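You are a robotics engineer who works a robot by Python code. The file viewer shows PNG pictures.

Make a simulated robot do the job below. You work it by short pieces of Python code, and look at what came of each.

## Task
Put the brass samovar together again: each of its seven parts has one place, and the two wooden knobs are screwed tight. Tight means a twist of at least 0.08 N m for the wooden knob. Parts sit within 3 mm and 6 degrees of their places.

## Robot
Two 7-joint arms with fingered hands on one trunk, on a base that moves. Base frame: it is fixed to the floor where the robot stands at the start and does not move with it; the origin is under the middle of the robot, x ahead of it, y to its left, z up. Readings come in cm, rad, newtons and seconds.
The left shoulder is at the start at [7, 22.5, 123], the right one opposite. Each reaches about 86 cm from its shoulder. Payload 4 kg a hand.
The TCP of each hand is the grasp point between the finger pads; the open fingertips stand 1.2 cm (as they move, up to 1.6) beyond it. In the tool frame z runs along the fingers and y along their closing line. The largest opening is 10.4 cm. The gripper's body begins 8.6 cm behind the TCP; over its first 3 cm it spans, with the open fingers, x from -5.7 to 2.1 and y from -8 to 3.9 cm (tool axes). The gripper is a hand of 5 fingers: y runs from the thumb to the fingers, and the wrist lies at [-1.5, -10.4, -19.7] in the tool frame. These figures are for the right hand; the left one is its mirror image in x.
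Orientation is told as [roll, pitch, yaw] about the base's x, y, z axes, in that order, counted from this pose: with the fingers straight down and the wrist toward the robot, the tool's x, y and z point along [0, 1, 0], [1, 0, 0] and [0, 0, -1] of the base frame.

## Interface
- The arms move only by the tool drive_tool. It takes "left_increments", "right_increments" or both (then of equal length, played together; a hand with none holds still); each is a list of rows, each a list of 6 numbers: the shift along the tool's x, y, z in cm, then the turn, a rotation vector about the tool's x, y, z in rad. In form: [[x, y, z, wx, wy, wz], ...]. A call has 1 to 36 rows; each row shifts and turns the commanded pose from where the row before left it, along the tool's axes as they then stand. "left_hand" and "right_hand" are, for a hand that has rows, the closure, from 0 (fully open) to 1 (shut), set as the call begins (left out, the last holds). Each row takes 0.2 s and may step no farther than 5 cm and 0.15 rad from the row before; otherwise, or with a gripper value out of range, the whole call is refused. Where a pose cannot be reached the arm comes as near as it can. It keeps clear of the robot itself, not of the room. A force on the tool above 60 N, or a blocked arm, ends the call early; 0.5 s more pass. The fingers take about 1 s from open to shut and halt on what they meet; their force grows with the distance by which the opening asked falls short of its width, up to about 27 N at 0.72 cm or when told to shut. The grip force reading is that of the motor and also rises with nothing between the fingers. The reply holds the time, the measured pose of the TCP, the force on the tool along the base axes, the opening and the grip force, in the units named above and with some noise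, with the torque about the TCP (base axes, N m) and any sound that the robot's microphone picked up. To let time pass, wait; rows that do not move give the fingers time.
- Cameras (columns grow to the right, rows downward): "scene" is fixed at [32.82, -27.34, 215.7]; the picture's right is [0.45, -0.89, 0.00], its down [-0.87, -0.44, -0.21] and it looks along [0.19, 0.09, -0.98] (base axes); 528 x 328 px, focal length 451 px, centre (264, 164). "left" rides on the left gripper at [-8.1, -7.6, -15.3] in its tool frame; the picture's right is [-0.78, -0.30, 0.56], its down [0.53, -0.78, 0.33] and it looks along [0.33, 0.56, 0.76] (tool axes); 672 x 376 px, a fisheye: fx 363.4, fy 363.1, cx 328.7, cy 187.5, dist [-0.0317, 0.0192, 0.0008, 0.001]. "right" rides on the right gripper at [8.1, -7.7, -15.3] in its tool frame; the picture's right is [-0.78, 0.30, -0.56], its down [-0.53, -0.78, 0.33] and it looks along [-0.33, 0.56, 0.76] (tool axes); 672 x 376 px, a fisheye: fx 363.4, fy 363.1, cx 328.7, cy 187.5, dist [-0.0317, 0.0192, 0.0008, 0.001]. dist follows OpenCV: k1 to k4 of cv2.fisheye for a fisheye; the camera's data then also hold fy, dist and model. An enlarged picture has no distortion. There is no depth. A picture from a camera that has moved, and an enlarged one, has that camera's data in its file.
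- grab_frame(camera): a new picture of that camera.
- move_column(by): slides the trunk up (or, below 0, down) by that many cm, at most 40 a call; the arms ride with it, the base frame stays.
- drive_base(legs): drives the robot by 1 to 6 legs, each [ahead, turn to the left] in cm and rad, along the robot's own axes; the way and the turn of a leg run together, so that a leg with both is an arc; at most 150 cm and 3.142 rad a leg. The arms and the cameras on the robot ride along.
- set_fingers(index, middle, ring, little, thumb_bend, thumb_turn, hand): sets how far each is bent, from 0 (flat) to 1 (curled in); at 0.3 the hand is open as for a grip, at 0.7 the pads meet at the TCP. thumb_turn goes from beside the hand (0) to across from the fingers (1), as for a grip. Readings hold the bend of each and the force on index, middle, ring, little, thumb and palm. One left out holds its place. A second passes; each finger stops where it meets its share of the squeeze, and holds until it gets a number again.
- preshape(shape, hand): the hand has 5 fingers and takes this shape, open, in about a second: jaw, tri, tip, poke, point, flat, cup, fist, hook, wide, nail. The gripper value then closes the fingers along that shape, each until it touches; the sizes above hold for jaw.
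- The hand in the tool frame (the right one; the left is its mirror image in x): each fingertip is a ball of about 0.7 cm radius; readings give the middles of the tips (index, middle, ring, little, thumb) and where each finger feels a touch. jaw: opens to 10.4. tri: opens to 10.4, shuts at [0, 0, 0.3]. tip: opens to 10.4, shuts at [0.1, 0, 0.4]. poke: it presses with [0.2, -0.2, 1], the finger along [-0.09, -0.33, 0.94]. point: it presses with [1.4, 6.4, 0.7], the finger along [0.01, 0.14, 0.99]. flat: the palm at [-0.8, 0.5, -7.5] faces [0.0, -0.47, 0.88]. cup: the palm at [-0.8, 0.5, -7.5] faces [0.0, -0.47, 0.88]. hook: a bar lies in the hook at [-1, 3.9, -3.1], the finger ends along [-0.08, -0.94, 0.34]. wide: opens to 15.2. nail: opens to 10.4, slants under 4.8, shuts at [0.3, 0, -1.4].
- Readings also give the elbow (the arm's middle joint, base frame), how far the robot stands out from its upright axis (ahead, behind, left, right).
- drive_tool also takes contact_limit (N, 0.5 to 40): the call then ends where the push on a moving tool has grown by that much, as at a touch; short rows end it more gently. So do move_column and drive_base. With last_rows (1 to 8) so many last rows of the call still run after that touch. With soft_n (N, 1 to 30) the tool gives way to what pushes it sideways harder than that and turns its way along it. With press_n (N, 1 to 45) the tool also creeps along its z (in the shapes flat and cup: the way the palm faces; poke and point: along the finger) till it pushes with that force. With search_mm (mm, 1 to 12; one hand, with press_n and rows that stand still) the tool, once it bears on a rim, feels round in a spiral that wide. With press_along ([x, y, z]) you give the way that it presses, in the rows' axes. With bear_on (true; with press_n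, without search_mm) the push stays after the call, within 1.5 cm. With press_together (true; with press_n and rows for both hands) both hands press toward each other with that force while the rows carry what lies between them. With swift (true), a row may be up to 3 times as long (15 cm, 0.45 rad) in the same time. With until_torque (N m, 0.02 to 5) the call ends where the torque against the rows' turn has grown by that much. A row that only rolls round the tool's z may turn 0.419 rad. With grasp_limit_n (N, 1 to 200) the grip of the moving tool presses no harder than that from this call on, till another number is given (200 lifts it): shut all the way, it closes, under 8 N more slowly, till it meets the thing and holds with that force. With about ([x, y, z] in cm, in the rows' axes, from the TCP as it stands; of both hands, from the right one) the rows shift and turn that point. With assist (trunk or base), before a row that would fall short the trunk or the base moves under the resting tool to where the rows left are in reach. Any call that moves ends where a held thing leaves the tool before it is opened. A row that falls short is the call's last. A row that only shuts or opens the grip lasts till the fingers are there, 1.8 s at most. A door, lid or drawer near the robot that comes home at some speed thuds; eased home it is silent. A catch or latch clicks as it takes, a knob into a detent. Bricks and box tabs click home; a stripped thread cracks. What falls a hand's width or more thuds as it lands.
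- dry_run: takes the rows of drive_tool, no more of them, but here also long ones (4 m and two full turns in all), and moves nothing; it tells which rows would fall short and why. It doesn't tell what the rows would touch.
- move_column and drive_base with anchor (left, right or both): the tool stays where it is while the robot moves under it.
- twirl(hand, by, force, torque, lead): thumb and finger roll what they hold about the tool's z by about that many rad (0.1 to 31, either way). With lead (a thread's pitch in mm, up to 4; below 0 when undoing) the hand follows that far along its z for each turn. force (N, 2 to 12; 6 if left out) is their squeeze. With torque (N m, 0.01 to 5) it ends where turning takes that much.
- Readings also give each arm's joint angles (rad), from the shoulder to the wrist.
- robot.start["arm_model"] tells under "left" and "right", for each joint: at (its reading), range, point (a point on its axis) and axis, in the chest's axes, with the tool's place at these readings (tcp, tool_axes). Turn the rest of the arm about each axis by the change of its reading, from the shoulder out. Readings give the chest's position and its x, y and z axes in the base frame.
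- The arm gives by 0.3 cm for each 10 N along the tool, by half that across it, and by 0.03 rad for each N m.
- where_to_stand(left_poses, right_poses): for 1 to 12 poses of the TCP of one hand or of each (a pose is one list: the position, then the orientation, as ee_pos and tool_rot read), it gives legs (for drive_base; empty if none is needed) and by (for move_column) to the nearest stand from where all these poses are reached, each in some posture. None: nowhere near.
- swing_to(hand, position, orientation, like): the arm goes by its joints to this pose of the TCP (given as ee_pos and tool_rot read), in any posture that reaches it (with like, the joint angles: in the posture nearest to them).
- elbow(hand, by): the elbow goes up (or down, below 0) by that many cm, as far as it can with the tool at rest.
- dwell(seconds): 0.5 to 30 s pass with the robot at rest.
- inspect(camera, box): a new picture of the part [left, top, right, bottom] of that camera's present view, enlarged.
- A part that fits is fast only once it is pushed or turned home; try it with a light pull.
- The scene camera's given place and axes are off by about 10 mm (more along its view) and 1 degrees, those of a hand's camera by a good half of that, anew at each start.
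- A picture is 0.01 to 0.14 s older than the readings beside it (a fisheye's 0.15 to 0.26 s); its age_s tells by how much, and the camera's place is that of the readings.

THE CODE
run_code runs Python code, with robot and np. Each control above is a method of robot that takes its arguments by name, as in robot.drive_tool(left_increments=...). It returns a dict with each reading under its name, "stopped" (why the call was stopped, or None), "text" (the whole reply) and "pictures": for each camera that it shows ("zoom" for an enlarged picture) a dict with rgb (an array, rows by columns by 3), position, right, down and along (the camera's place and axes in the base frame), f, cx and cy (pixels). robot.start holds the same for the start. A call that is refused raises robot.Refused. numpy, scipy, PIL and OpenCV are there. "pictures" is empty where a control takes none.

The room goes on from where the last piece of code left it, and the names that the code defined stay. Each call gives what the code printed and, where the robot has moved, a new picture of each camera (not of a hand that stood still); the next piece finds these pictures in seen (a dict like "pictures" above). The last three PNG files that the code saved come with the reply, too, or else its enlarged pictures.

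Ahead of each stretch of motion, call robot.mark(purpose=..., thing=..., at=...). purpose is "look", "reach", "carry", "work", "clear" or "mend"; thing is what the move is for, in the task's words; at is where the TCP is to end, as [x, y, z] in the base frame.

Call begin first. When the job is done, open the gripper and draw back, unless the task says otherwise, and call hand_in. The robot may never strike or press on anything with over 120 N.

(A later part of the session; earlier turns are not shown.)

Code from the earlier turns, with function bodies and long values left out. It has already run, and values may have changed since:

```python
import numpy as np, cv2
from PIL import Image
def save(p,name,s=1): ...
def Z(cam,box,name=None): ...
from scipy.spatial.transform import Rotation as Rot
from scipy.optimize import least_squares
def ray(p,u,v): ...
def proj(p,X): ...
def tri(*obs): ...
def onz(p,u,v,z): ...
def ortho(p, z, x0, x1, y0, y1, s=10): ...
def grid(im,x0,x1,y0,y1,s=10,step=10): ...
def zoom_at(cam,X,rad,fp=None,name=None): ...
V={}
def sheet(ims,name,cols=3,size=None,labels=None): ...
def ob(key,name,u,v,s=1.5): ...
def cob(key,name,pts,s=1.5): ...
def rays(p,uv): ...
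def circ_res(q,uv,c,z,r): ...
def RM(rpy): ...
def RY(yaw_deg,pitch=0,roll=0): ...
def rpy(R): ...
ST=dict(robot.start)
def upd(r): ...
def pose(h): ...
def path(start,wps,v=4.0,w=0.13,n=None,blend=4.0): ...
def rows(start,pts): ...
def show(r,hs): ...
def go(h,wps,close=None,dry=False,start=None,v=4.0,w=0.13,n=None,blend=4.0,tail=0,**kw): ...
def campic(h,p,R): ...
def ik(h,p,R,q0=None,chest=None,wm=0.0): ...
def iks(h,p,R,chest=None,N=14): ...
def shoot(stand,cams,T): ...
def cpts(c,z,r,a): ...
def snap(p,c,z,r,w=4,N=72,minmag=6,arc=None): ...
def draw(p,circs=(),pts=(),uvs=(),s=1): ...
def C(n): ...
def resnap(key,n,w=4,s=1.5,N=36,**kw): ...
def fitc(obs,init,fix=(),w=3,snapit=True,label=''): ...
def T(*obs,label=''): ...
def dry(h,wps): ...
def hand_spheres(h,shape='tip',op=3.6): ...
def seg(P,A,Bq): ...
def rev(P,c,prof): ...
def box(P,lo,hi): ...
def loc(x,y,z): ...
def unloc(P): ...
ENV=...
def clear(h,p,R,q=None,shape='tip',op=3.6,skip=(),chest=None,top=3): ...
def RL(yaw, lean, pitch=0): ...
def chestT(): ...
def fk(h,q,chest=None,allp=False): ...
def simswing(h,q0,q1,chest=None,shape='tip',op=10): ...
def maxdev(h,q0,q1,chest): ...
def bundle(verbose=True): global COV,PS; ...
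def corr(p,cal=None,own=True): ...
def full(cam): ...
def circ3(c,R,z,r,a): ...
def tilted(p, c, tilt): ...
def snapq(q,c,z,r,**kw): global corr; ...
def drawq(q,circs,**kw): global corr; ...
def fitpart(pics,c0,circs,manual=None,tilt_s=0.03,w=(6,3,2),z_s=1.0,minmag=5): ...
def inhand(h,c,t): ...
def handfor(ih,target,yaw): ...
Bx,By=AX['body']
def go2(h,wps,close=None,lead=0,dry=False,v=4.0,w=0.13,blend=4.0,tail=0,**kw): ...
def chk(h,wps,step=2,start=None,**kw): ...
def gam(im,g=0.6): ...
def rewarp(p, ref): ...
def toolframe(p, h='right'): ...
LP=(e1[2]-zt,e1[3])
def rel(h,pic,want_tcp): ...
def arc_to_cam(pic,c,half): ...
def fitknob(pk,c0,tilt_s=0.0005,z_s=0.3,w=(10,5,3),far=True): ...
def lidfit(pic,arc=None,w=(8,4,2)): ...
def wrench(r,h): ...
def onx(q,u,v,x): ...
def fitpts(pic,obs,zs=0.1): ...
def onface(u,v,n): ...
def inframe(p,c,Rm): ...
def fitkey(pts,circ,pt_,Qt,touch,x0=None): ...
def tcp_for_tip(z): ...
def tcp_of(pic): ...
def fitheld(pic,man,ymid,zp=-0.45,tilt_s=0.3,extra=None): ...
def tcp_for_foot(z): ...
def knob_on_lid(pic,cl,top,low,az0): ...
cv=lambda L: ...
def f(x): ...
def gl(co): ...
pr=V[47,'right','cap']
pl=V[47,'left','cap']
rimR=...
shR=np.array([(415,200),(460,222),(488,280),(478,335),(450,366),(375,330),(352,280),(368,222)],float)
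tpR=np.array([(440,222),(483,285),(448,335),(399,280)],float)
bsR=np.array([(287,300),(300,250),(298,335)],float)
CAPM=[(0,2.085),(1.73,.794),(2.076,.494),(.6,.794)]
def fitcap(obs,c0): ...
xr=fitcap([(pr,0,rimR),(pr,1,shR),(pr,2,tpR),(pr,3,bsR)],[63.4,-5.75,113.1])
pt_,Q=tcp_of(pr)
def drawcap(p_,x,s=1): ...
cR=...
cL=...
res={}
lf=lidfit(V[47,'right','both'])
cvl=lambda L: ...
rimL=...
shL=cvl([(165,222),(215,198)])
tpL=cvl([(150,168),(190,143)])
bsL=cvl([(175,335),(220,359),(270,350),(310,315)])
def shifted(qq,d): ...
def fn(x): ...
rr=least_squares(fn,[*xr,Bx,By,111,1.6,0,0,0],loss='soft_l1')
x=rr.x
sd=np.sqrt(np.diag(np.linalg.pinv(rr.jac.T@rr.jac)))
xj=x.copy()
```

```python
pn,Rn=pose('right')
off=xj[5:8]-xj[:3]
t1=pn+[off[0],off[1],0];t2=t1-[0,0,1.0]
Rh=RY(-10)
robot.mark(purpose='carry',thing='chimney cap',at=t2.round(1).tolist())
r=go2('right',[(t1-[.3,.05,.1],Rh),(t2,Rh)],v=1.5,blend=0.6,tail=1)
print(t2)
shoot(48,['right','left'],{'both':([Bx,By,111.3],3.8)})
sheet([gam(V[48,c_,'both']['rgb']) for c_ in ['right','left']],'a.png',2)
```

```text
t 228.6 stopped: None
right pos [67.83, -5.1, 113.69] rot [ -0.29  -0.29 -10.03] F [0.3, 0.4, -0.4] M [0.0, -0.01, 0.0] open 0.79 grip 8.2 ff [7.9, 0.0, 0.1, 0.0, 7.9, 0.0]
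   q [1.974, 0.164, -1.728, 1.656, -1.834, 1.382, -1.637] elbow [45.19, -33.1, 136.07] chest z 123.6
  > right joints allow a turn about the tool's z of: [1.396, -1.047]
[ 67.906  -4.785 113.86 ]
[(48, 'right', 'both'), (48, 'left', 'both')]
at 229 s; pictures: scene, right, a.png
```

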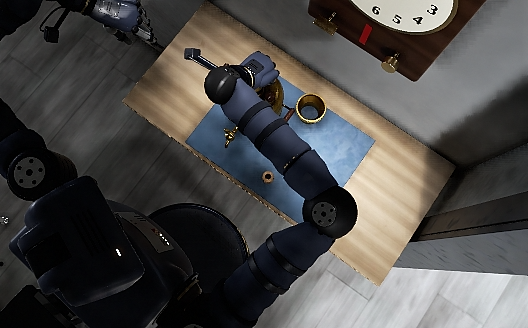

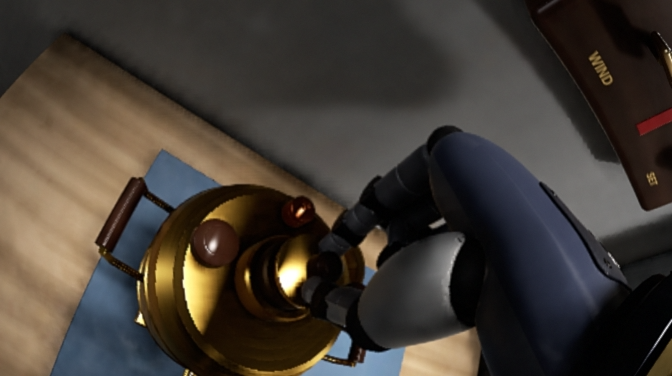

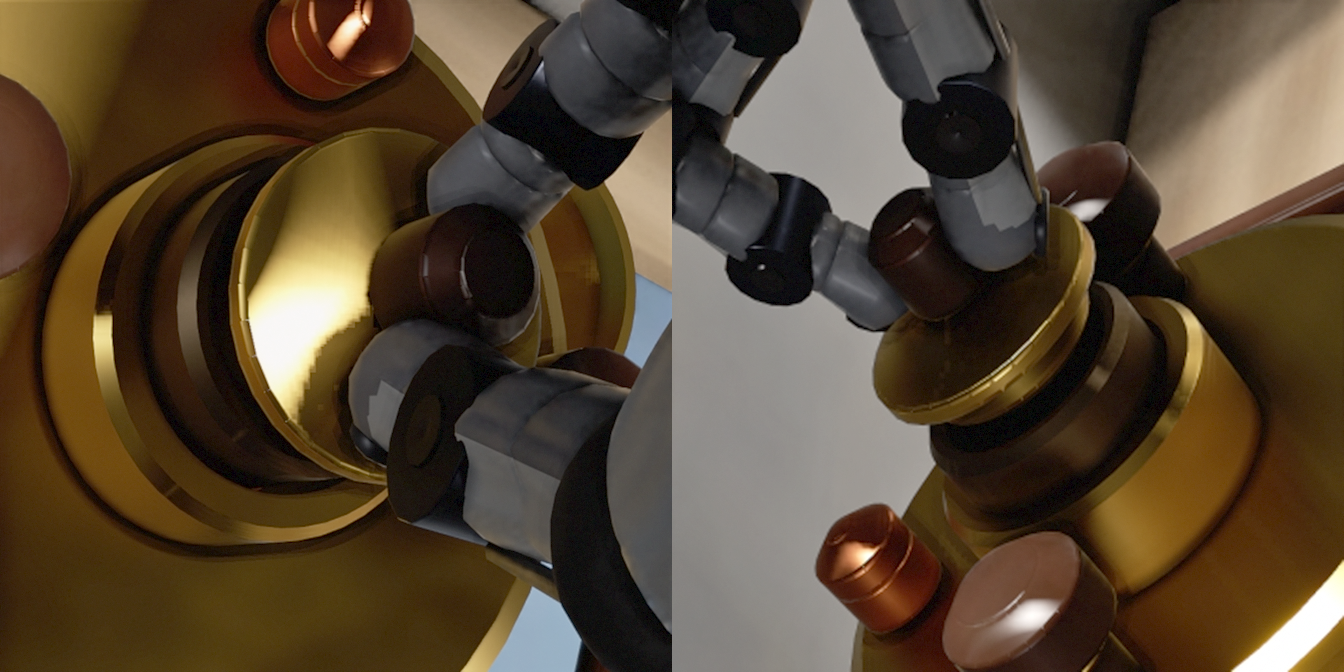

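```python
p47,Q47=tcp_of(pr);IH=(Q47.T@(xj[:3]-p47),Q47.T@Rot.from_rotvec([*xj[3:5],0]).as_matrix()[:,2])
pr2=V[48,'right','both'];pl2=V[48,'left','both']
p48,Q48=tcp_of(pr2);c48=p48+Q48@IH[0];print(p48,c48,Q48@IH[1])
# calibrate visible rings of chimney/collar from stand 47
P47=V[47,'right','chim'];L47=V[47,'left','chim']
def g2(p_,s=2): return cv2.resize(gam(gam(p_['rgb'])),None,fx=s,fy=s,interpolation=cv2.INTER_CUBIC)
Image.fromarray(g2(pr2)[200:1150,50:1100]).save('a.png')
Image.fromarray(g2(pl2)[330:1250,350:1250]).save('b.png')
```

```text
[ 67.851  -5.064 113.811] [ 67.749  -4.956 112.129] [-0.013 -0.003  1.   ]
at 229 s; pictures: a.png, b.png
```

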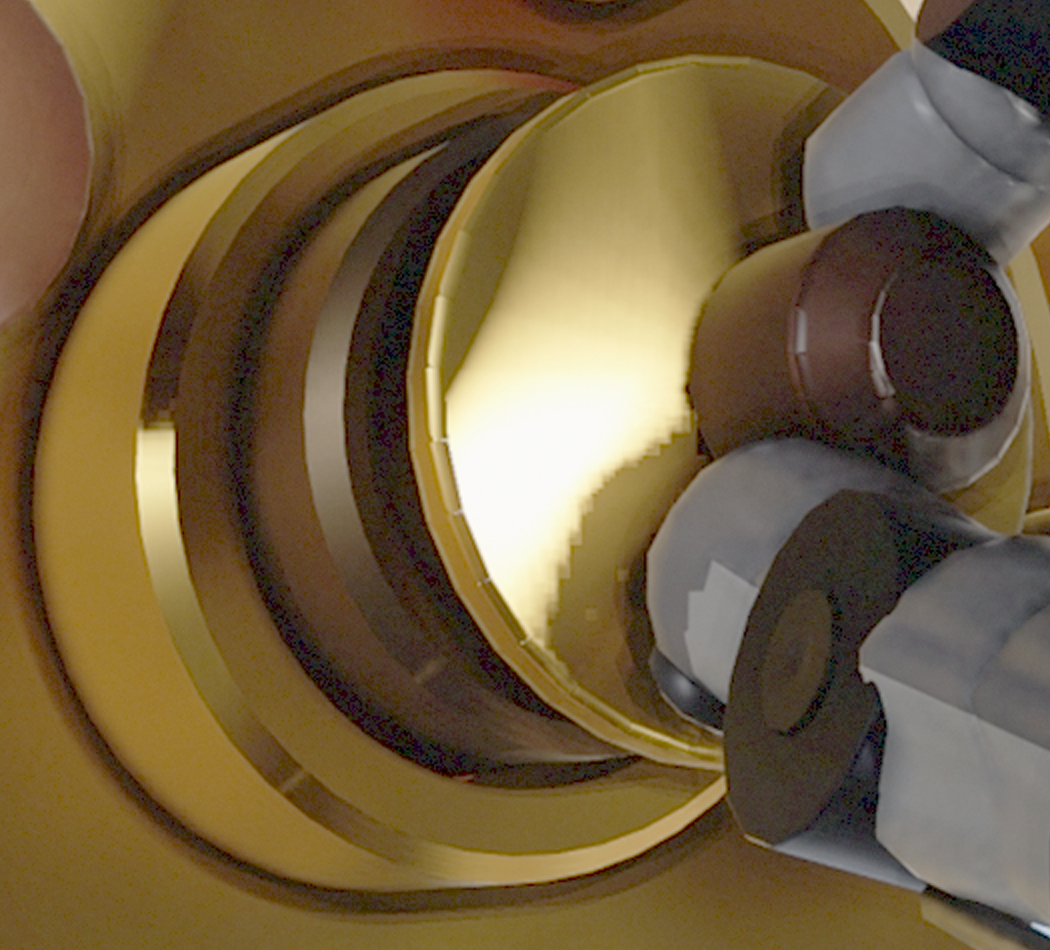

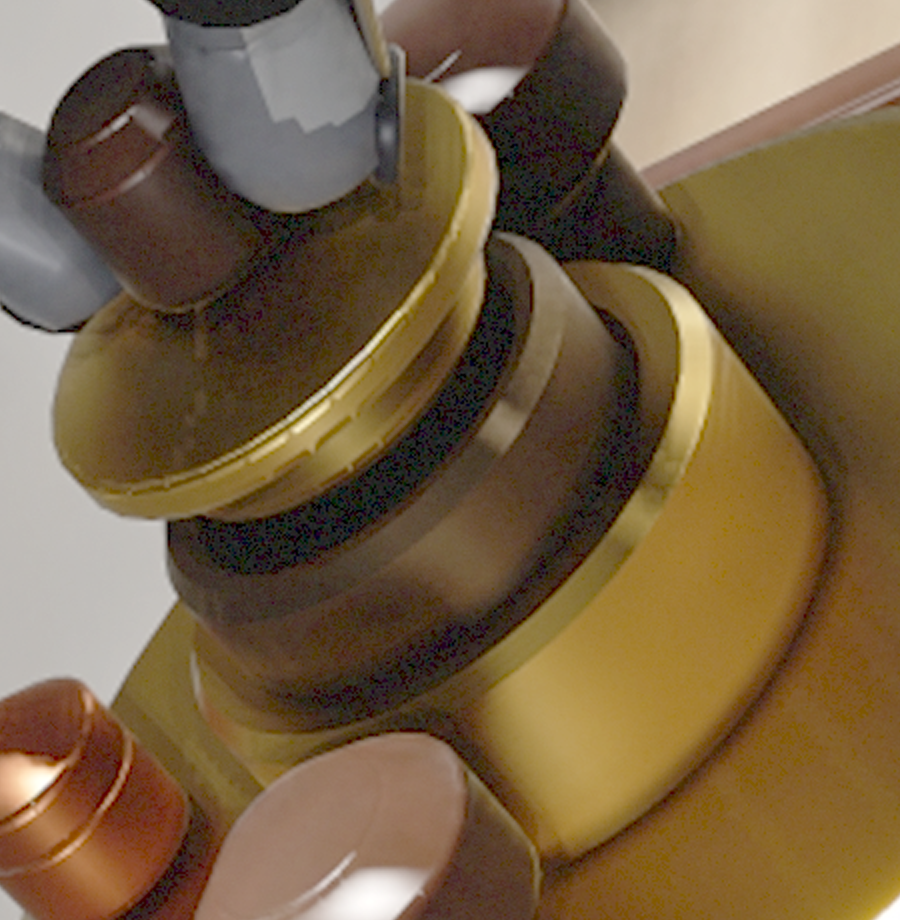

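```python
cr_=lambda L:(np.array(L,float)+[50,200])/2
cl_=lambda L:(np.array(L,float)+[350,330])/2
RR={'B':cr_([(345,410),(352,310),(380,225),(358,530),(400,620),(440,660)]),'C':cr_([(305,420),(315,320),(345,245),(325,550),(370,630),(418,682)]),
'A':cr_([(380,400),(392,290),(395,510),(435,590)]),'D':cr_([(175,430),(190,560),(240,690),(302,770),(400,835),(520,855),(620,840),(180,370),(205,280),(260,190)]),
'E':cr_([(136,450),(160,600),(215,710),(287,795),(400,865),(145,380),(180,270),(240,175)]),'F':cr_([(35,480),(50,620),(100,740),(190,830),(320,885),(60,350),(120,245)])}
RLf={'A':cl_([(515,320),(495,390),(440,465),(360,535),(280,570),(220,570),(190,540)]),'B':cl_([(532,300),(497,398),(475,432)]),'C':cl_([(562,300),(545,385),(520,425),(500,455)]),
'D':cl_([(680,330),(672,420),(640,485),(570,575),(480,655),(640,270)]),'E':cl_([(712,340),(698,440),(665,500),(595,590),(500,680)]),'F':cl_([(828,500),(815,590),(750,710),(660,800),(570,860)])}
capL=[cl_([(420,82),(462,115),(470,170),(440,250),(380,325),(300,410),(220,460),(150,487),(100,490),(58,445),(58,385),(90,325)]),cl_([(168,145),(140,172),(90,200)]),cl_([(130,110),(85,150)]),cl_([(135,298),(190,310),(250,265)])]
capR=cr_([(700,58),(800,73),(580,100),(490,175),(445,300),(445,440),(485,575),(570,680),(690,742),(1028,500)])
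t48=np.cross([0,0,1.],Q48@IH[1])[:2]
def fn(x,ret=False):
    ch,lo,d,c=x[:3],x[3:5],x[5:8],x[8:11];rB,rC,zC,rD,zD,rE,zE,zF=x[11:]
    rings={'A':(0,0,1.642),'B':(0,0,rB),'C':(0,zC,rC),'D':(1,zD,rD),'E':(1,zE,rE),'F':(1,zF,rE)}
    if ret: return rings
    o=[]
    for k,(l,z,r_) in rings.items():
        o.append(circ_res(corr(pr2),RR[k],ch[:2]+l*lo,ch[2]+z,r_));o.append(circ_res(corr(pl2),RLf[k],ch[:2]+l*lo-d[:2],ch[2]+z-d[2],r_))
    o+=[circ_res(tilted(pl2,c-d,t48),uv,(0,0),*CAPM[i]) for i,uv in enumerate(capL)]
    o+=[circ_res(tilted(pr2,c,t48),capR,(0,0),*CAPM[0]),(c-c48)/0.03,d/0.3,lo/0.05]
    return np.concatenate(o)
rr=least_squares(fn,[*xj[5:8],0,0,*xj[9:],*c48,1.83,2,-.2,2.45,-1,2.62,-1.2,-3],loss='soft_l1');x=rr.x;sd=np.sqrt(np.diag(np.linalg.pinv(rr.jac.T@rr.jac)))
print('chim',x[:3],'lid off',x[3:5],'d',x[5:8],'cap',x[8:11],'rings',x[11:],'rms',np.sqrt((rr.fun**2).mean()),sd[:11])
print('offset',x[:3]-x[8:11]);x48=x.copy();RINGS=fn(x,True)
```

```text
chim [ 67.762  -4.743 110.827] lid off [-0.071 -0.034] d [0.005 0.294 0.046] cap [ 67.765  -4.996 112.112] rings [ 1.883  2.031 -0.15   2.496 -1.067  2.636 -1.261 -3.11 ] rms 1.7902753696539693 [0.015 0.024 0.04  0.016 0.024 0.057 0.121 0.074 0.012 0.019 0.031]
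offset [-0.003  0.252 -1.285]
at 229 s; pictures: none, as the robot has not moved
```

```python
pn,Rn=pose('right')
def inc(Rt,*ds): return [[float(a) for a in Rt.T@np.array(d,float)]+[0,0,0] for d in ds]
Rv=RY(-10)
rw=inc(Rv,[0,.15,0],[0,.09,0],[0,0,-.1],*[[0,0,-.2]]*6)
robot.mark(purpose='carry',thing='chimney cap',at=[67.8,-4.85,112.7])
r=upd(robot.drive_tool(right_increments=rw,contact_limit=4));show(r,['right'])
print(ST['right_fingertips'])
shoot(49,['right','left'],{'both':([Bx,By,111.3],3.8)})
sheet([gam(V[49,c_,'both']['rgb']) for c_ in ['right','left']],'a.png',2)
```

```text
t 231.0 stopped: stopped in row 9 (right hand): the force on the tool changed by as much as was asked; the commanded pose now lies on the row's line, as far along as the tool got
right pos [67.76, -4.86, 112.81] rot [ -0.34  -0.4  -10.08] F [-0.4, 0.1, 1.8] M [-0.03, 0.02, 0.01] open 0.84 grip 7.9 ff [8.4, 0.1, 0.1, 0.1, 8.2, 0.0]
   q [1.962, 0.155, -1.738, 1.66, -1.852, 1.375, -1.621] elbow [45.38, -32.74, 135.91] chest z 123.6
  > right joints allow a turn about the tool's z of: [1.396, -1.047]
  > stopped in row 9 (right hand): the force on the tool changed by as much as was asked; the commanded pose now lies on the row's line, as far along as the tool got
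[[0.09, 1.07, 0.53], [-0.85, -0.21, -5.86], [-2.56, -0.45, -6.42], [-3.73, -0.58, -7.07], [0.03, -1.54, 0.3]]
[(49, 'right', 'both'), (49, 'left', 'both')]
at 231 s; pictures: scene, right, a.png
```

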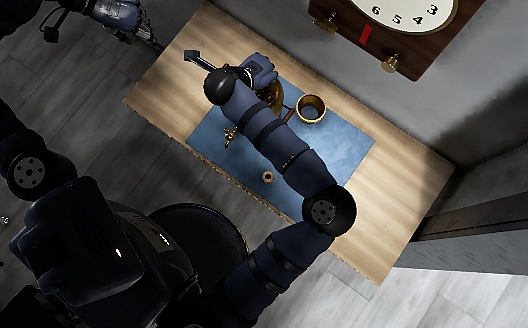

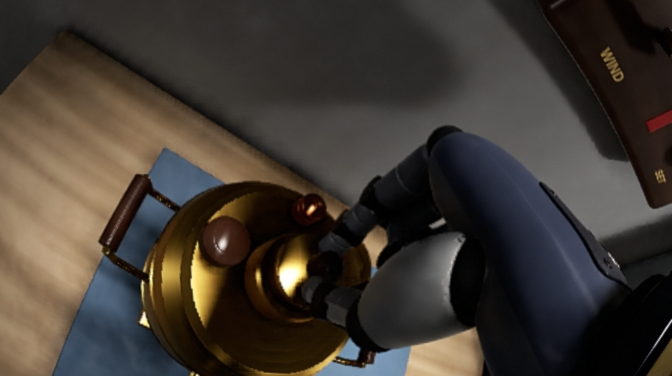

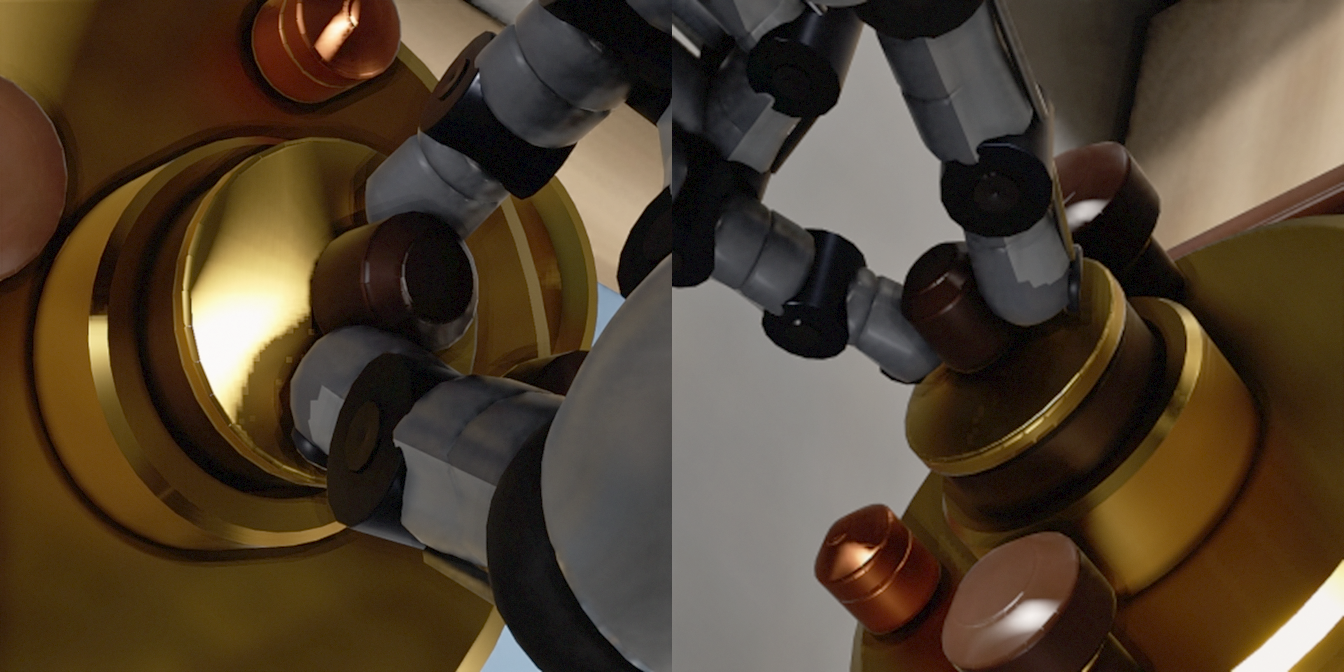

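```python
robot.mark(purpose='work',thing='chimney cap',at=[67.8,-4.85,112.7])
r=upd(robot.drive_tool(right_increments=[[0]*6]*5,press_n=8));show(r,['right'])
print(ST['right_fingertips'])
shoot(50,['right','left'],{'both':([Bx,By,111.3],3.8)})
Image.fromarray(g2(V[50,'left','both'])[330:1250,350:1250]).save('b.png')
```

```text
t 232.1 stopped: None
right pos [67.81, -4.83, 112.77] rot [-0.23 -0.57 -9.91] F [1.0, -0.1, 7.2] M [0.0, 0.02, -0.02] open 0.89 grip 7.1 ff [9.5, 0.0, 0.0, 0.0, 9.0, 0.0]
   q [1.958, 0.155, -1.74, 1.662, -1.857, 1.374, -1.616] elbow [45.32, -32.96, 135.54] chest z 123.5
  > right joints allow a turn about the tool's z of: [1.396, -1.047]
[[0.09, 1.07, 0.53], [-0.85, -0.21, -5.86], [-2.56, -0.45, -6.42], [-3.73, -0.58, -7.07], [0.08, -1.38, 0.36]]
[(50, 'right', 'both'), (50, 'left', 'both')]
at 232 s; pictures: scene, b.png
```

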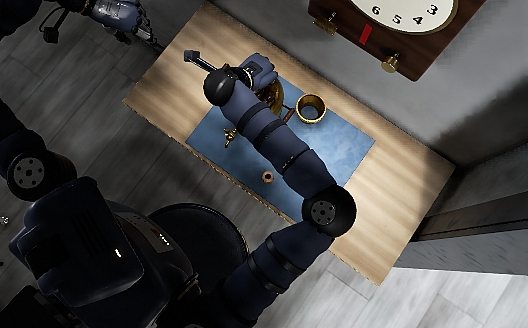

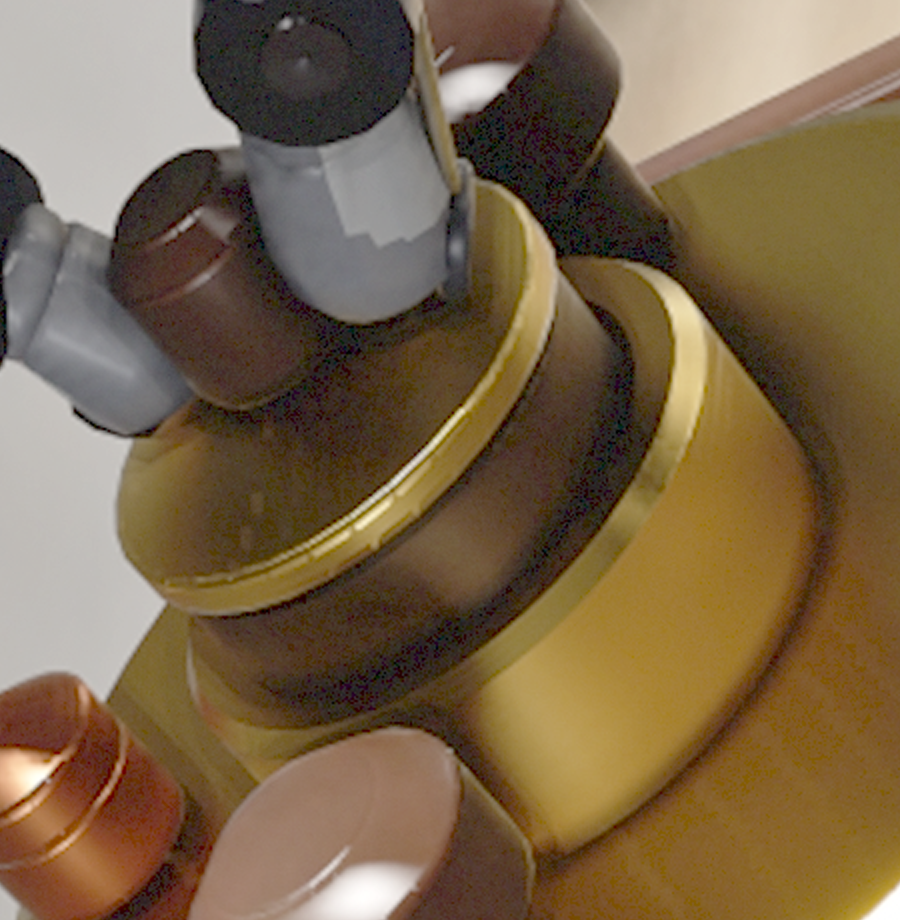

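```python
def cyl(c,r_,z0,z1):
    c=np.array(c,float)
    def fn_(P):
        a=np.hypot(P[:,0]-c[0],P[:,1]-c[1])-r_;b=np.maximum(z0-P[:,2],P[:,2]-z1)
        return np.where((a<0)&(b<0),np.maximum(a,b),np.hypot(np.maximum(a,0),np.maximum(b,0)))
    return fn_
ax_=np.array([67.72,-4.75]);e85=np.array([np.cos(np.radians(85)),np.sin(np.radians(85))])
ENV['knobL']=cyl(ax_+4.79*e85,1.35,108,111.1);ENV['knobR']=cyl(ax_-4.79*e85,1.35,108,111.1);ENV['vent']=cyl((72.4,-5.2),.95,108,110.1)
ENV['cap']=cyl(ax_,2.1,110,111.9);ENV['capgrip']=cyl(ax_,.8,110,113.4)
cg=np.array([75.65,-18.52,93.7])
for yaw in (-10,0,10,20,30,40):
    for lean in (0,-10,10,-20,20):
        Rr=RL(yaw,lean)
        print(yaw,lean,clear('right',cg,Rr,shape='tri',op=10.4,skip=('crown','table'),top=3))
```

```text
-10 0 [(-1.6, 'knobR', 'cam'), (-0.6, 'chimney', 'cam'), (-0.3, 'body', 'cam')]
-10 -10 [(-1.1, 'knobR', 'cam'), (1.1, 'body', 'cam'), (1.6, 'hR', 'thumb')]
-10 10 [(-2.3, 'chimney', 'cam'), (-2.0, 'body', 'cam'), (-0.8, 'knobR', 'bracket')]
-10 -20 [(1.8, 'knobR', 'cam'), (3.0, 'hR', 'thumb'), (3.4, 'body', 'cam')]
-10 20 [(-4.2, 'body', 'cam'), (-2.1, 'knobR', 'wrist'), (-0.2, 'chimney', 'bracket')]
0 0 [(-2.9, 'knobR', 'cam'), (-0.3, 'body', 'cam'), (0.5, 'chimney', 'cam')]
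0 -10 [(-0.0, 'knobR', 'cam'), (1.8, 'body', 'cam'), (2.4, 'hR', 'thumb')]
0 10 [(-2.1, 'chimney', 'cam'), (-2.0, 'body', 'cam'), (-1.6, 'knobR', 'bracket')]
0 -20 [(3.2, 'knobR', 'cam'), (3.9, 'hR', 'thumb'), (4.4, 'body', 'cam')]
0 20 [(-4.2, 'body', 'cam'), (-0.9, 'knobR', 'bracket'), (-0.6, 'hR', 'thumb')]
10 0 [(-1.0, 'knobR', 'cam'), (0.1, 'body', 'cam'), (1.8, 'hR', 'thumb')]
10 -10 [(1.6, 'knobR', 'cam'), (2.8, 'body', 'cam'), (3.2, 'hR', 'thumb')]
10 10 [(-2.0, 'body', 'cam'), (-1.6, 'knobR', 'cam'), (-0.0, 'chimney', 'cam')]
10 -20 [(4.3, 'hR', 'cam'), (4.6, 'knobR', 'cam'), (4.7, 'wall', 'finger')]
10 20 [(-4.2, 'body', 'cam'), (-0.7, 'hR', 'palm'), (-0.4, 'knobR', 'bracket')]
20 0 [(1.1, 'knobR', 'cam'), (1.4, 'body', 'cam'), (2.3, 'hR', 'cam')]
20 -10 [(3.3, 'knobR', 'cam'), (3.4, 'hR', 'cam'), (4.1, 'body', 'cam')]
20 10 [(-1.1, 'body', 'cam'), (0.1, 'knobR', 'cam'), (0.8, 'hR', 'palm')]
20 -20 [(4.8, 'wall', 'finger'), (4.9, 'hR', 'cam'), (6.1, 'knobR', 'cam')]
20 20 [(-2.9, 'body', 'cam'), (-0.9, 'hR', 'palm'), (1.1, 'knobR', 'bracket')]
30 0 [(2.1, 'hR', 'cam'), (3.1, 'knobR', 'cam'), (3.2, 'body', 'cam')]
30 -10 [(3.8, 'hR', 'cam'), (5.0, 'knobR', 'cam'), (5.1, 'wall', 'curled')]
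30 10 [(1.0, 'hR', 'cam'), (1.1, 'body', 'cam'), (2.2, 'knobR', 'cam')]
30 -20 [(4.5, 'wall', 'curled'), (5.7, 'hR', 'cam'), (7.6, 'knobR', 'cam')]
30 20 [(-0.9, 'body', 'cam'), (-0.8, 'hR', 'palm'), (2.8, 'knobR', 'cam')]
40 0 [(2.6, 'hR', 'cam'), (5.0, 'body', 'cam'), (5.1, 'knobR', 'cam')]
40 -10 [(4.7, 'hR', 'cam'), (4.7, 'wall', 'curled'), (6.7, 'knobR', 'cam')]
40 10 [(0.8, 'hR', 'cam'), (3.0, 'body', 'cam'), (4.3, 'knobR', 'cam')]
40 -20 [(3.9, 'wall', 'curled'), (6.6, 'hR', 'cam'), (7.3, 'body', 'finger')]
40 20 [(-0.5, 'hR', 'palm'), (1.7, 'body', 'cam'), (4.6, 'knobR', 'cam')]
at 232 s; pictures: none, as the robot has not moved
```

```python
pn,Rn=pose('right')
for yaw,lean in [(20,-10),(20,-15),(25,-12),(30,-10),(30,0),(10,-20),(15,-20),(35,-8)]:
    Rr=RL(yaw,lean)
    qq,e,m=ik('right',cg,Rr)
    wp=[(pn+[0,0,4],Rn),(np.array([69,-14,117.5]),RL((yaw-10)/2,lean/2)),(np.array([73.5,-21,109]),Rr),(cg+[0,0,5],Rr),(cg,Rr)]
    print(yaw,lean,qq.round(2),round(e,2),round(m,2),clear('right',cg,Rr,q=qq,shape='tri',op=10.4,skip=('crown','table'),top=2))
    _=go2('right',wp,dry=True)
    q2,e,m=ik('right',np.array([67.72,-4.75,114.6]),Rr);print('    place',q2.round(2),round(e,2),round(m,2))
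```

```text
20 -10 [ 1.56  0.48 -1.9   1.34 -1.58  0.58 -2.74] 0.0 0.26 [(3.3, 'knobR', 'cam'), (3.4, 'hR', 'cam')]
13 rows: every row is in reach
    place [ 1.82  0.37 -1.57  1.67 -1.69  1.07 -2.25] 0.0 0.75
20 -15 [ 1.41  0.51 -1.66  1.3  -1.57  0.69 -2.86] 0.01 0.14 [(4.1, 'hR', 'cam'), (4.7, 'knobR', 'cam')]
13 rows: every row is in reach
    place [ 1.78  0.4  -1.54  1.67 -1.65  1.03 -2.27] 0.0 0.73
25 -12 [ 1.39  0.5  -1.62  1.28 -1.57  0.73 -2.98] 0.01 0.02 [(3.9, 'hR', 'cam'), (4.7, 'knobR', 'cam')]
13 rows: every row is in reach
    place [ 1.77  0.39 -1.52  1.64 -1.63  1.05 -2.39] 0.0 0.61
30 -10 [ 1.43  0.5  -1.68  1.31 -1.57  0.71 -3.  ] 1.22 0.0 [(3.8, 'hR', 'cam'), (5.0, 'knobR', 'cam')]
13 rows: right hand would fall short: row 9, 10, 11, 12 (row 9: joint 7 at its end (1 is at the shoulder); short by 1.1 cm and 0.017 rad; another posture of the arm reaches the last pose; with assist the robot looks for a place from which the rows are in reach)
    place [ 1.76  0.38 -1.5   1.62 -1.6   1.06 -2.52] 0.0 0.48
30 0 [ 1.65  0.42 -2.03  1.36 -1.57  0.54 -2.87] 0.01 0.13 [(2.1, 'hR', 'cam'), (3.1, 'knobR', 'cam')]
13 rows: every row is in reach
    place [ 1.85  0.33 -1.59  1.65 -1.69  1.09 -2.46] 0.0 0.54
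10 -20 [ 1.41  0.54 -1.69  1.36 -1.69  0.63 -2.56] 0.0 0.44 [(4.3, 'hR', 'cam'), (4.6, 'knobR', 'cam')]
13 rows: every row is in reach
    place [ 1.8   0.43 -1.58  1.73 -1.73  1.   -2.  ] 0.0 0.79
15 -20 [ 1.38  0.53 -1.63  1.31 -1.57  0.66 -2.77] 0.0 0.23 [(4.6, 'hR', 'cam'), (4.7, 'wall', 'finger')]
13 rows: every row is in reach
    place [ 1.77  0.43 -1.54  1.7  -1.68  0.99 -2.14] 0.0 0.82
35 -8 [ 1.5   0.49 -1.78  1.36 -1.57  0.66 -3.  ] 2.61 0.0 [(3.8, 'hR', 'cam'), (5.0, 'wall', 'curled')]
14 rows: right hand would fall short: row 9, 10, 12, 14 (row 9: joint 7 at its end (1 is at the shoulder); short by 1.7 cm and 0.035 rad; another posture of the arm reaches the last pose; with assist the robot looks for a place from which the rows are in reach)
    place [ 1.74  0.37 -1.48  1.59 -1.57  1.08 -2.64] 0.0 0.36
at 232 s; pictures: scene
```

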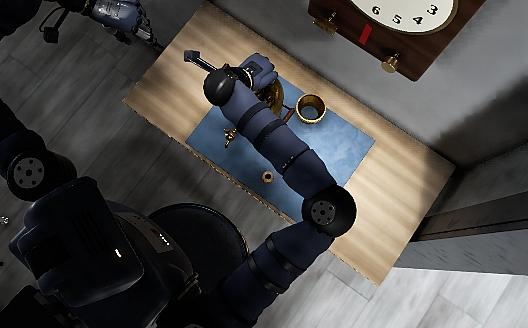

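```python
Rc=RL(20,-10)
hov=np.array([75.65,-18.52,98.2])
wp=[(pn+[0,0,4.0],Rn),(np.array([69.5,-13,117.]),RL(5,-5)),(np.array([74,-19.5,109]),Rc),(hov+[0,0,3],Rc),(hov,Rc)]
chk('right',wp,step=1,shape='tip',op=10.4,blend=2.5)
print(clear('right',hov,Rc,shape='tri',op=10.4))
_=go2('right',wp,dry=True,blend=2.5,v=3.5)
```

```text
[ 67.8  -4.8 114.1] [(2.8, 'vent', 'finger'), (3.3, 'cap', 'thumb')]
   [ 67.9  -5.4 116. ] [(4.4, 'cap', 'thumb'), (4.6, 'capgrip', 'thumb')]
   [ 68.6  -8.4 116.9] [(5.3, 'cap', 'thumb'), (5.3, 'capgrip', 'thumb')]
   [ 69.4 -12.  116.7] [(5.5, 'knobR', 'thumb'), (5.9, 'clock', 'palm')]
   [ 70.7 -14.7 114.9] [(5.5, 'knobR', 'thumb'), (5.6, 'clock', 'palm')]
   [ 72.2 -16.9 112.1] [(5.8, 'clock', 'palm'), (6.0, 'hR', 'thumb')]
   [ 73.7 -18.9 109.3] [(5.0, 'hR', 'thumb'), (6.5, 'clock', 'palm')]
   [ 74.7 -19.1 105.8] [(3.9, 'hR', 'thumb'), (6.4, 'wall', 'finger')]
   [ 75.4 -18.7 102. ] [(3.8, 'hR', 'thumb'), (5.8, 'wall', 'finger')]
   [ 75.6 -18.5  99.5] [(3.9, 'hR', 'thumb'), (4.7, 'crown', 'finger')]
   [ 75.6 -18.5  98.2] [(3.5, 'crown', 'finger'), (3.8, 'hR', 'thumb')]
[(3.3, 'crown', 'finger'), (3.8, 'hR', 'thumb'), (4.9, 'knobR', 'cam')]
12 rows: every row is in reach
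at 232 s; pictures: scene
```

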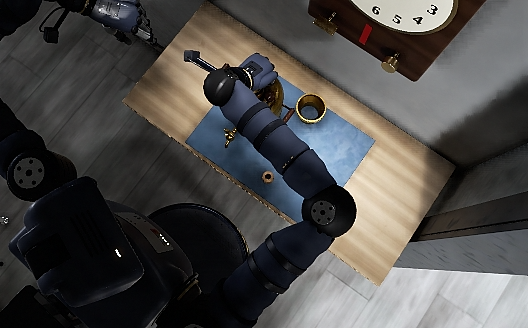

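```python
robot.mark(purpose='clear',thing='chimney cap',at=(pn+[0,0,3.8]).round(1).tolist())
rw=inc(Rn,[0,0,.15],[0,0,0],[0,0,.1],[0,0,.8],[0,0,1.5],[0,0,1.4])
r=upd(robot.drive_tool(right_increments=rw,right_hand=0.0));show(r,['right'])
robot.mark(purpose='reach',thing='crown',at=hov.round(1).tolist())
r=go2('right',wp[1:],blend=2.5,v=3.2)
r=upd(robot.preshape(shape='tri',hand='right'));show(r,['right']);print(ST['right_fingertips'])
shoot(51,['right','left','scene'],{'crown':([75.65,-18.52,92.5],7),'top':([Bx,By,111.3],5)})
sheet([gam(V[k]['rgb']) for k in [(51,'right','crown'),(51,'left','top'),(51,'scene','top'),(51,'left','crown')] if k in V],'a.png',2)
```

```text
t 233.7 stopped: None
right pos [67.83, -4.75, 116.14] rot [ -0.34  -0.34 -10.08] F [-0.4, -0.5, 0.3] M [0.01, -0.02, 0.04] open 9.82 grip 0.0 ff [0.0, 0.1, 0.0, 0.1, 0.1, 0.0]
   q [2.005, 0.157, -1.695, 1.627, -1.794, 1.412, -1.672] elbow [44.73, -32.75, 137.32] chest z 123.59
  > right joints allow a turn about the tool's z of: [1.396, -1.047]
t 236.5 stopped: None
right pos [75.44, -18.51, 98.22] rot [10.31  0.06 19.88] F [0.2, -0.9, 0.0] M [-0.04, 0.03, 0.0] open 9.81 grip 0.0 ff [0.1, 0.1, 0.0, 0.0, 0.1, 0.1]
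   q [1.511, 0.52, -1.67, 1.382, -1.669, 0.773, -2.735] elbow [41.71, -43.76, 121.76] chest z 123.69
  > right joints allow a turn about the tool's z of: [2.094, 0.0]
t 237.4 stopped: None
right pos [75.43, -18.53, 98.24] rot [10.37  0.17 19.77] F [0.0, 1.0, -0.4] M [-0.03, -0.01, 0.02] open 9.4 grip 0.1 ff [0.0, 0.0, 0.0, 0.1, 0.1, 0.1]
   q [1.511, 0.52, -1.67, 1.384, -1.669, 0.773, -2.733] elbow [41.71, -43.76, 121.76] chest z 123.69
[[0.86, 5.82, 0.18], [-0.9, 5.62, 0.4], [-2.53, -0.68, -5.56], [-3.72, -0.82, -6.16], [0.01, -5.97, 0.08]]
[(51, 'right', 'crown'), (51, 'left', 'crown'), (51, 'left', 'top'), (51, 'scene', 'crown'), (51, 'scene', 'top')]
at 238 s; pictures: scene, right, a.png
```

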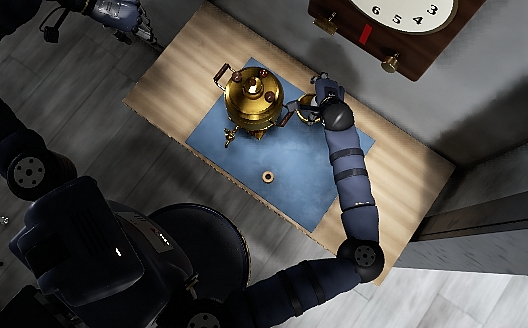

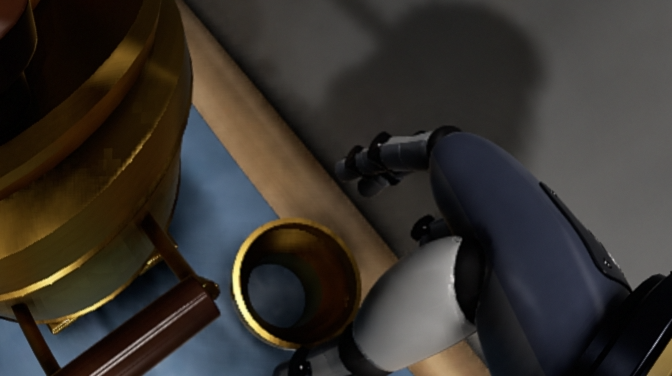

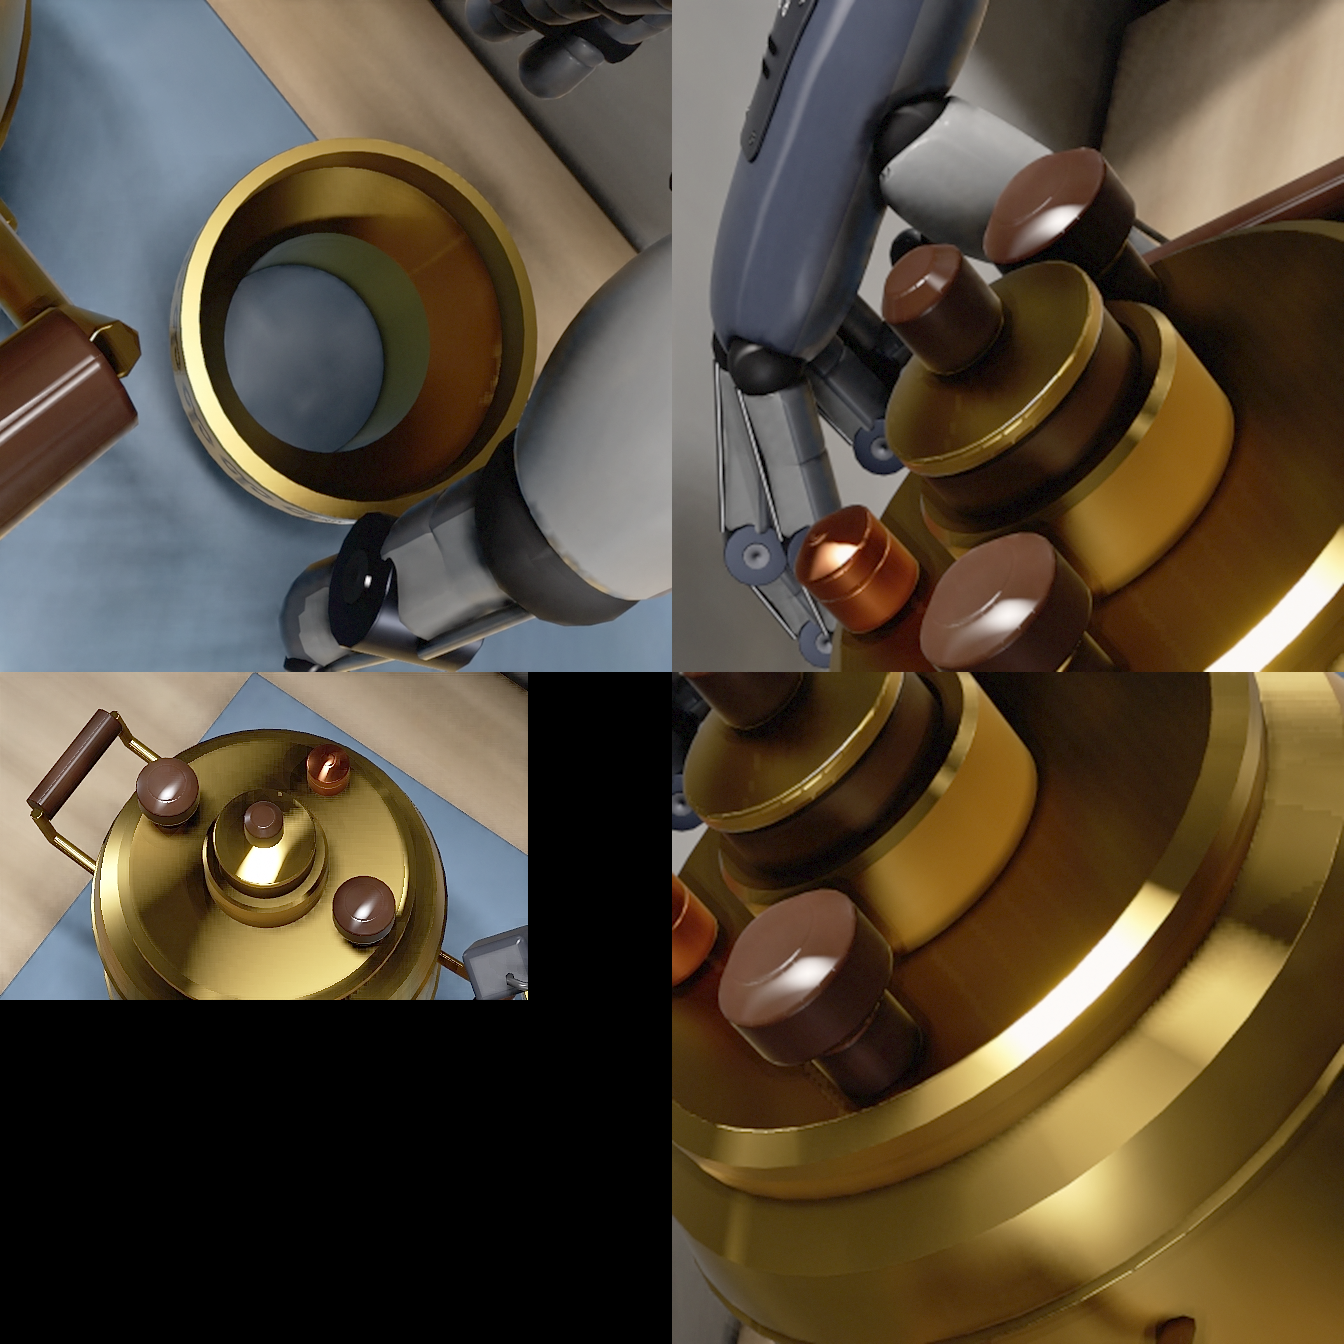

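```python
pk=V[51,'right','crown'];qk=corr(pk)
KP=[np.array(a,float) for a in ([(360,152),(280,172),(225,235),(199,320),(212,400),(255,460),(320,495),(380,501),(450,480),(505,420),(523,330),(505,255),(450,183)],
[(360,137),(270,160),(210,225),(182,320),(195,410),(245,477),(320,513),(537,325),(515,240),(450,168)],
[(360,166),(420,186),(470,235),(497,300),(500,365),(480,430)],
[(320,232),(380,250),(420,300),(430,355),(410,415),(375,443),(265,255),(232,300),(226,370),(250,420),(310,451)],
[(295,264),(345,280),(378,325),(384,370),(365,425),(260,270)])]
def kr(x): return [(0,3.84),(0,x[3]),(x[4],3.84),(x[5],x[6]),(x[7],x[6])]
x=np.array([75.65,-18.52,93.75,4.2,-.8,-4,2.7,-6.6])
for it in range(3):
    obs=KP if it==0 else [np.vstack([KP[i],snapq(qk,x[:2],x[2]+z,r_,w=2,N=60,minmag=4).reshape(-1,2)]) if i in(0,1) else KP[i] for i,(z,r_) in enumerate(kr(x))]
    rr=least_squares(lambda x:np.concatenate([circ_res(qk,uv,x[:2],x[2]+z,r_) for uv,(z,r_) in zip(obs,kr(x))]),x,loss='soft_l1');x=rr.x
    print(x,np.sqrt((rr.fun**2).mean()),len(rr.fun))
xk=x.copy();KR=kr(xk)
print(tcp_of(pk)[0],pose('right')[0],np.degrees(rpy(tcp_of(pk)[1])))
sheet([gam(draw(pk,[(x[:2],x[2]+z,r_) for z,r_ in KR]+[(x[:2],x[2]-.9,x[3])],s=2))[150:1150,200:1200]],'a.png',1)
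sheet([gam(draw(V[43,'right','crown'],[(x[:2],x[2]+z,r_) for z,r_ in KR]+[(x[:2],x[2]-.9,x[3])],s=2))[150:1100]],'b.png',1)
```

```text
[ 75.541 -18.472  93.857   4.203  -1.081  -3.024   2.685  -6.348] 1.888565934444457 46
[ 75.573 -18.474  93.815   4.204  -1.083  -3.065   2.694  -6.405] 1.1707964380534512 157
[ 75.576 -18.471  93.814   4.2    -1.082  -3.067   2.694  -6.408] 1.1533074991895145 160
[ 75.548 -18.495  98.386] [ 75.43 -18.53  98.24] [10.279  0.012 19.69 ]
at 238 s; pictures: a.png, b.png
```

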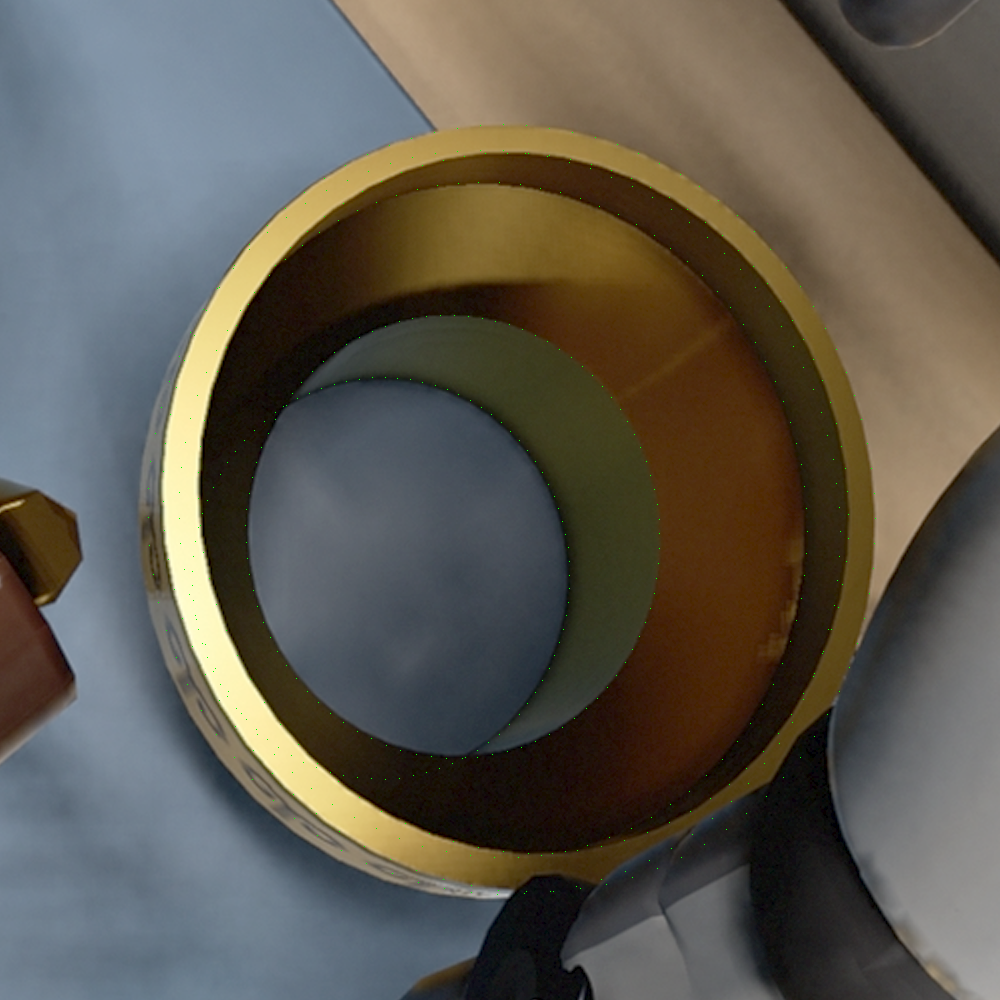

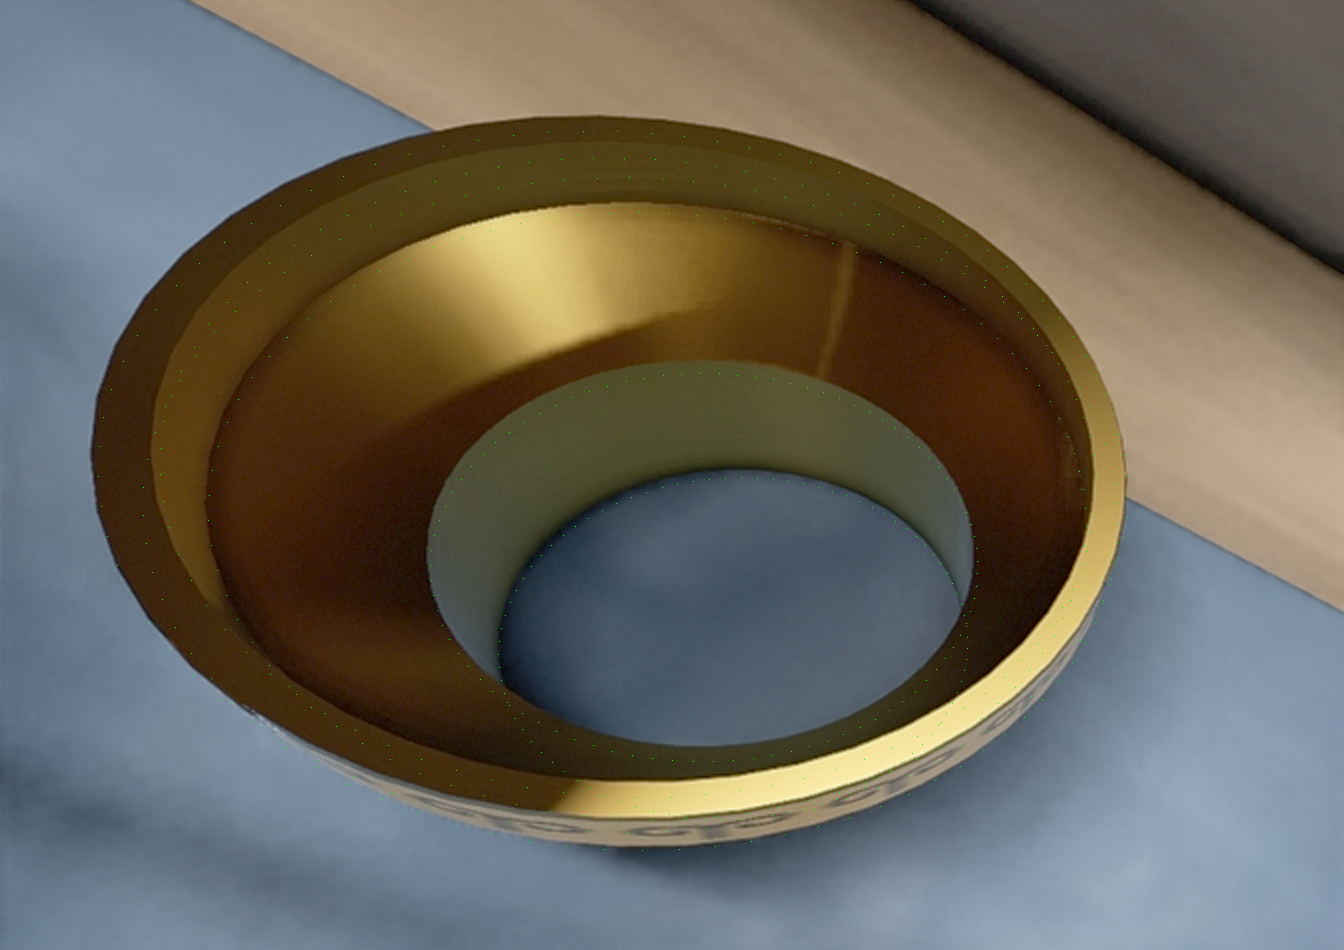

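```python
pn,Rn=pose('right')
tg=pn+[.12,.11,-4.82]
_=go2('right',[(tg,Rn)],dry=True,v=1.5)
robot.mark(purpose='reach',thing='crown',at=tg.round(1).tolist())
r=go2('right',[(tg,Rn)],v=1.5,tail=1)
print(tg)
shoot(52,['right'],{'crown':([75.6,-18.5,92.8],7)})
pk=V[52,'right','crown']
cc,_t=fitpart([pk],xk[:3],[(0,3.84,None),(0,4.2,None),(KR[3][0],KR[3][1],None)],tilt_s=0.001,z_s=0.3,w=(5,3,2))
pt_,Q=tcp_of(pk);print('in hand',Q.T@(cc-[0,0,.55]-pt_))
tips=[pt_+Q@np.array(ST['right_fingertips'][i]) for i in (0,1,4)];print([t_-cc for t_ in tips])
sheet([gam(draw(pk,[(cc[:2],cc[2]+z,r_) for z,r_ in KR],tips))],'a.png',1)
```

```text
6 rows: every row is in reach
t 241.7 stopped: None
right pos [75.61, -18.32, 93.39] rot [10.26  0.17 19.77] F [-0.1, -0.3, -0.2] M [0.0, 0.01, 0.0] open 9.47 grip 0.0 ff [0.1, 0.0, 0.1, 0.0, 0.1, 0.0]
   q [1.431, 0.494, -1.693, 1.337, -1.716, 0.698, -2.742] elbow [42.11, -42.91, 119.15] chest z 123.69
  > right joints allow a turn about the tool's z of: [2.094, 0.0]
[ 75.55 -18.42  93.42]
[(52, 'right', 'crown')]
part at [ 75.528 -18.476  93.874] tilt deg [-0.057 -0.153] rms 0.65 n 111 sd [0.008 0.005 0.017] [0.082 0.126]
in hand [-0.259 -0.093  0.256]
[array([ 5.201,  3.015, -0.285]), array([ 5.899,  1.39 , -0.806]), array([-5.612, -1.76 , -0.321])]
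at 242 s; pictures: scene, right, a.png
```

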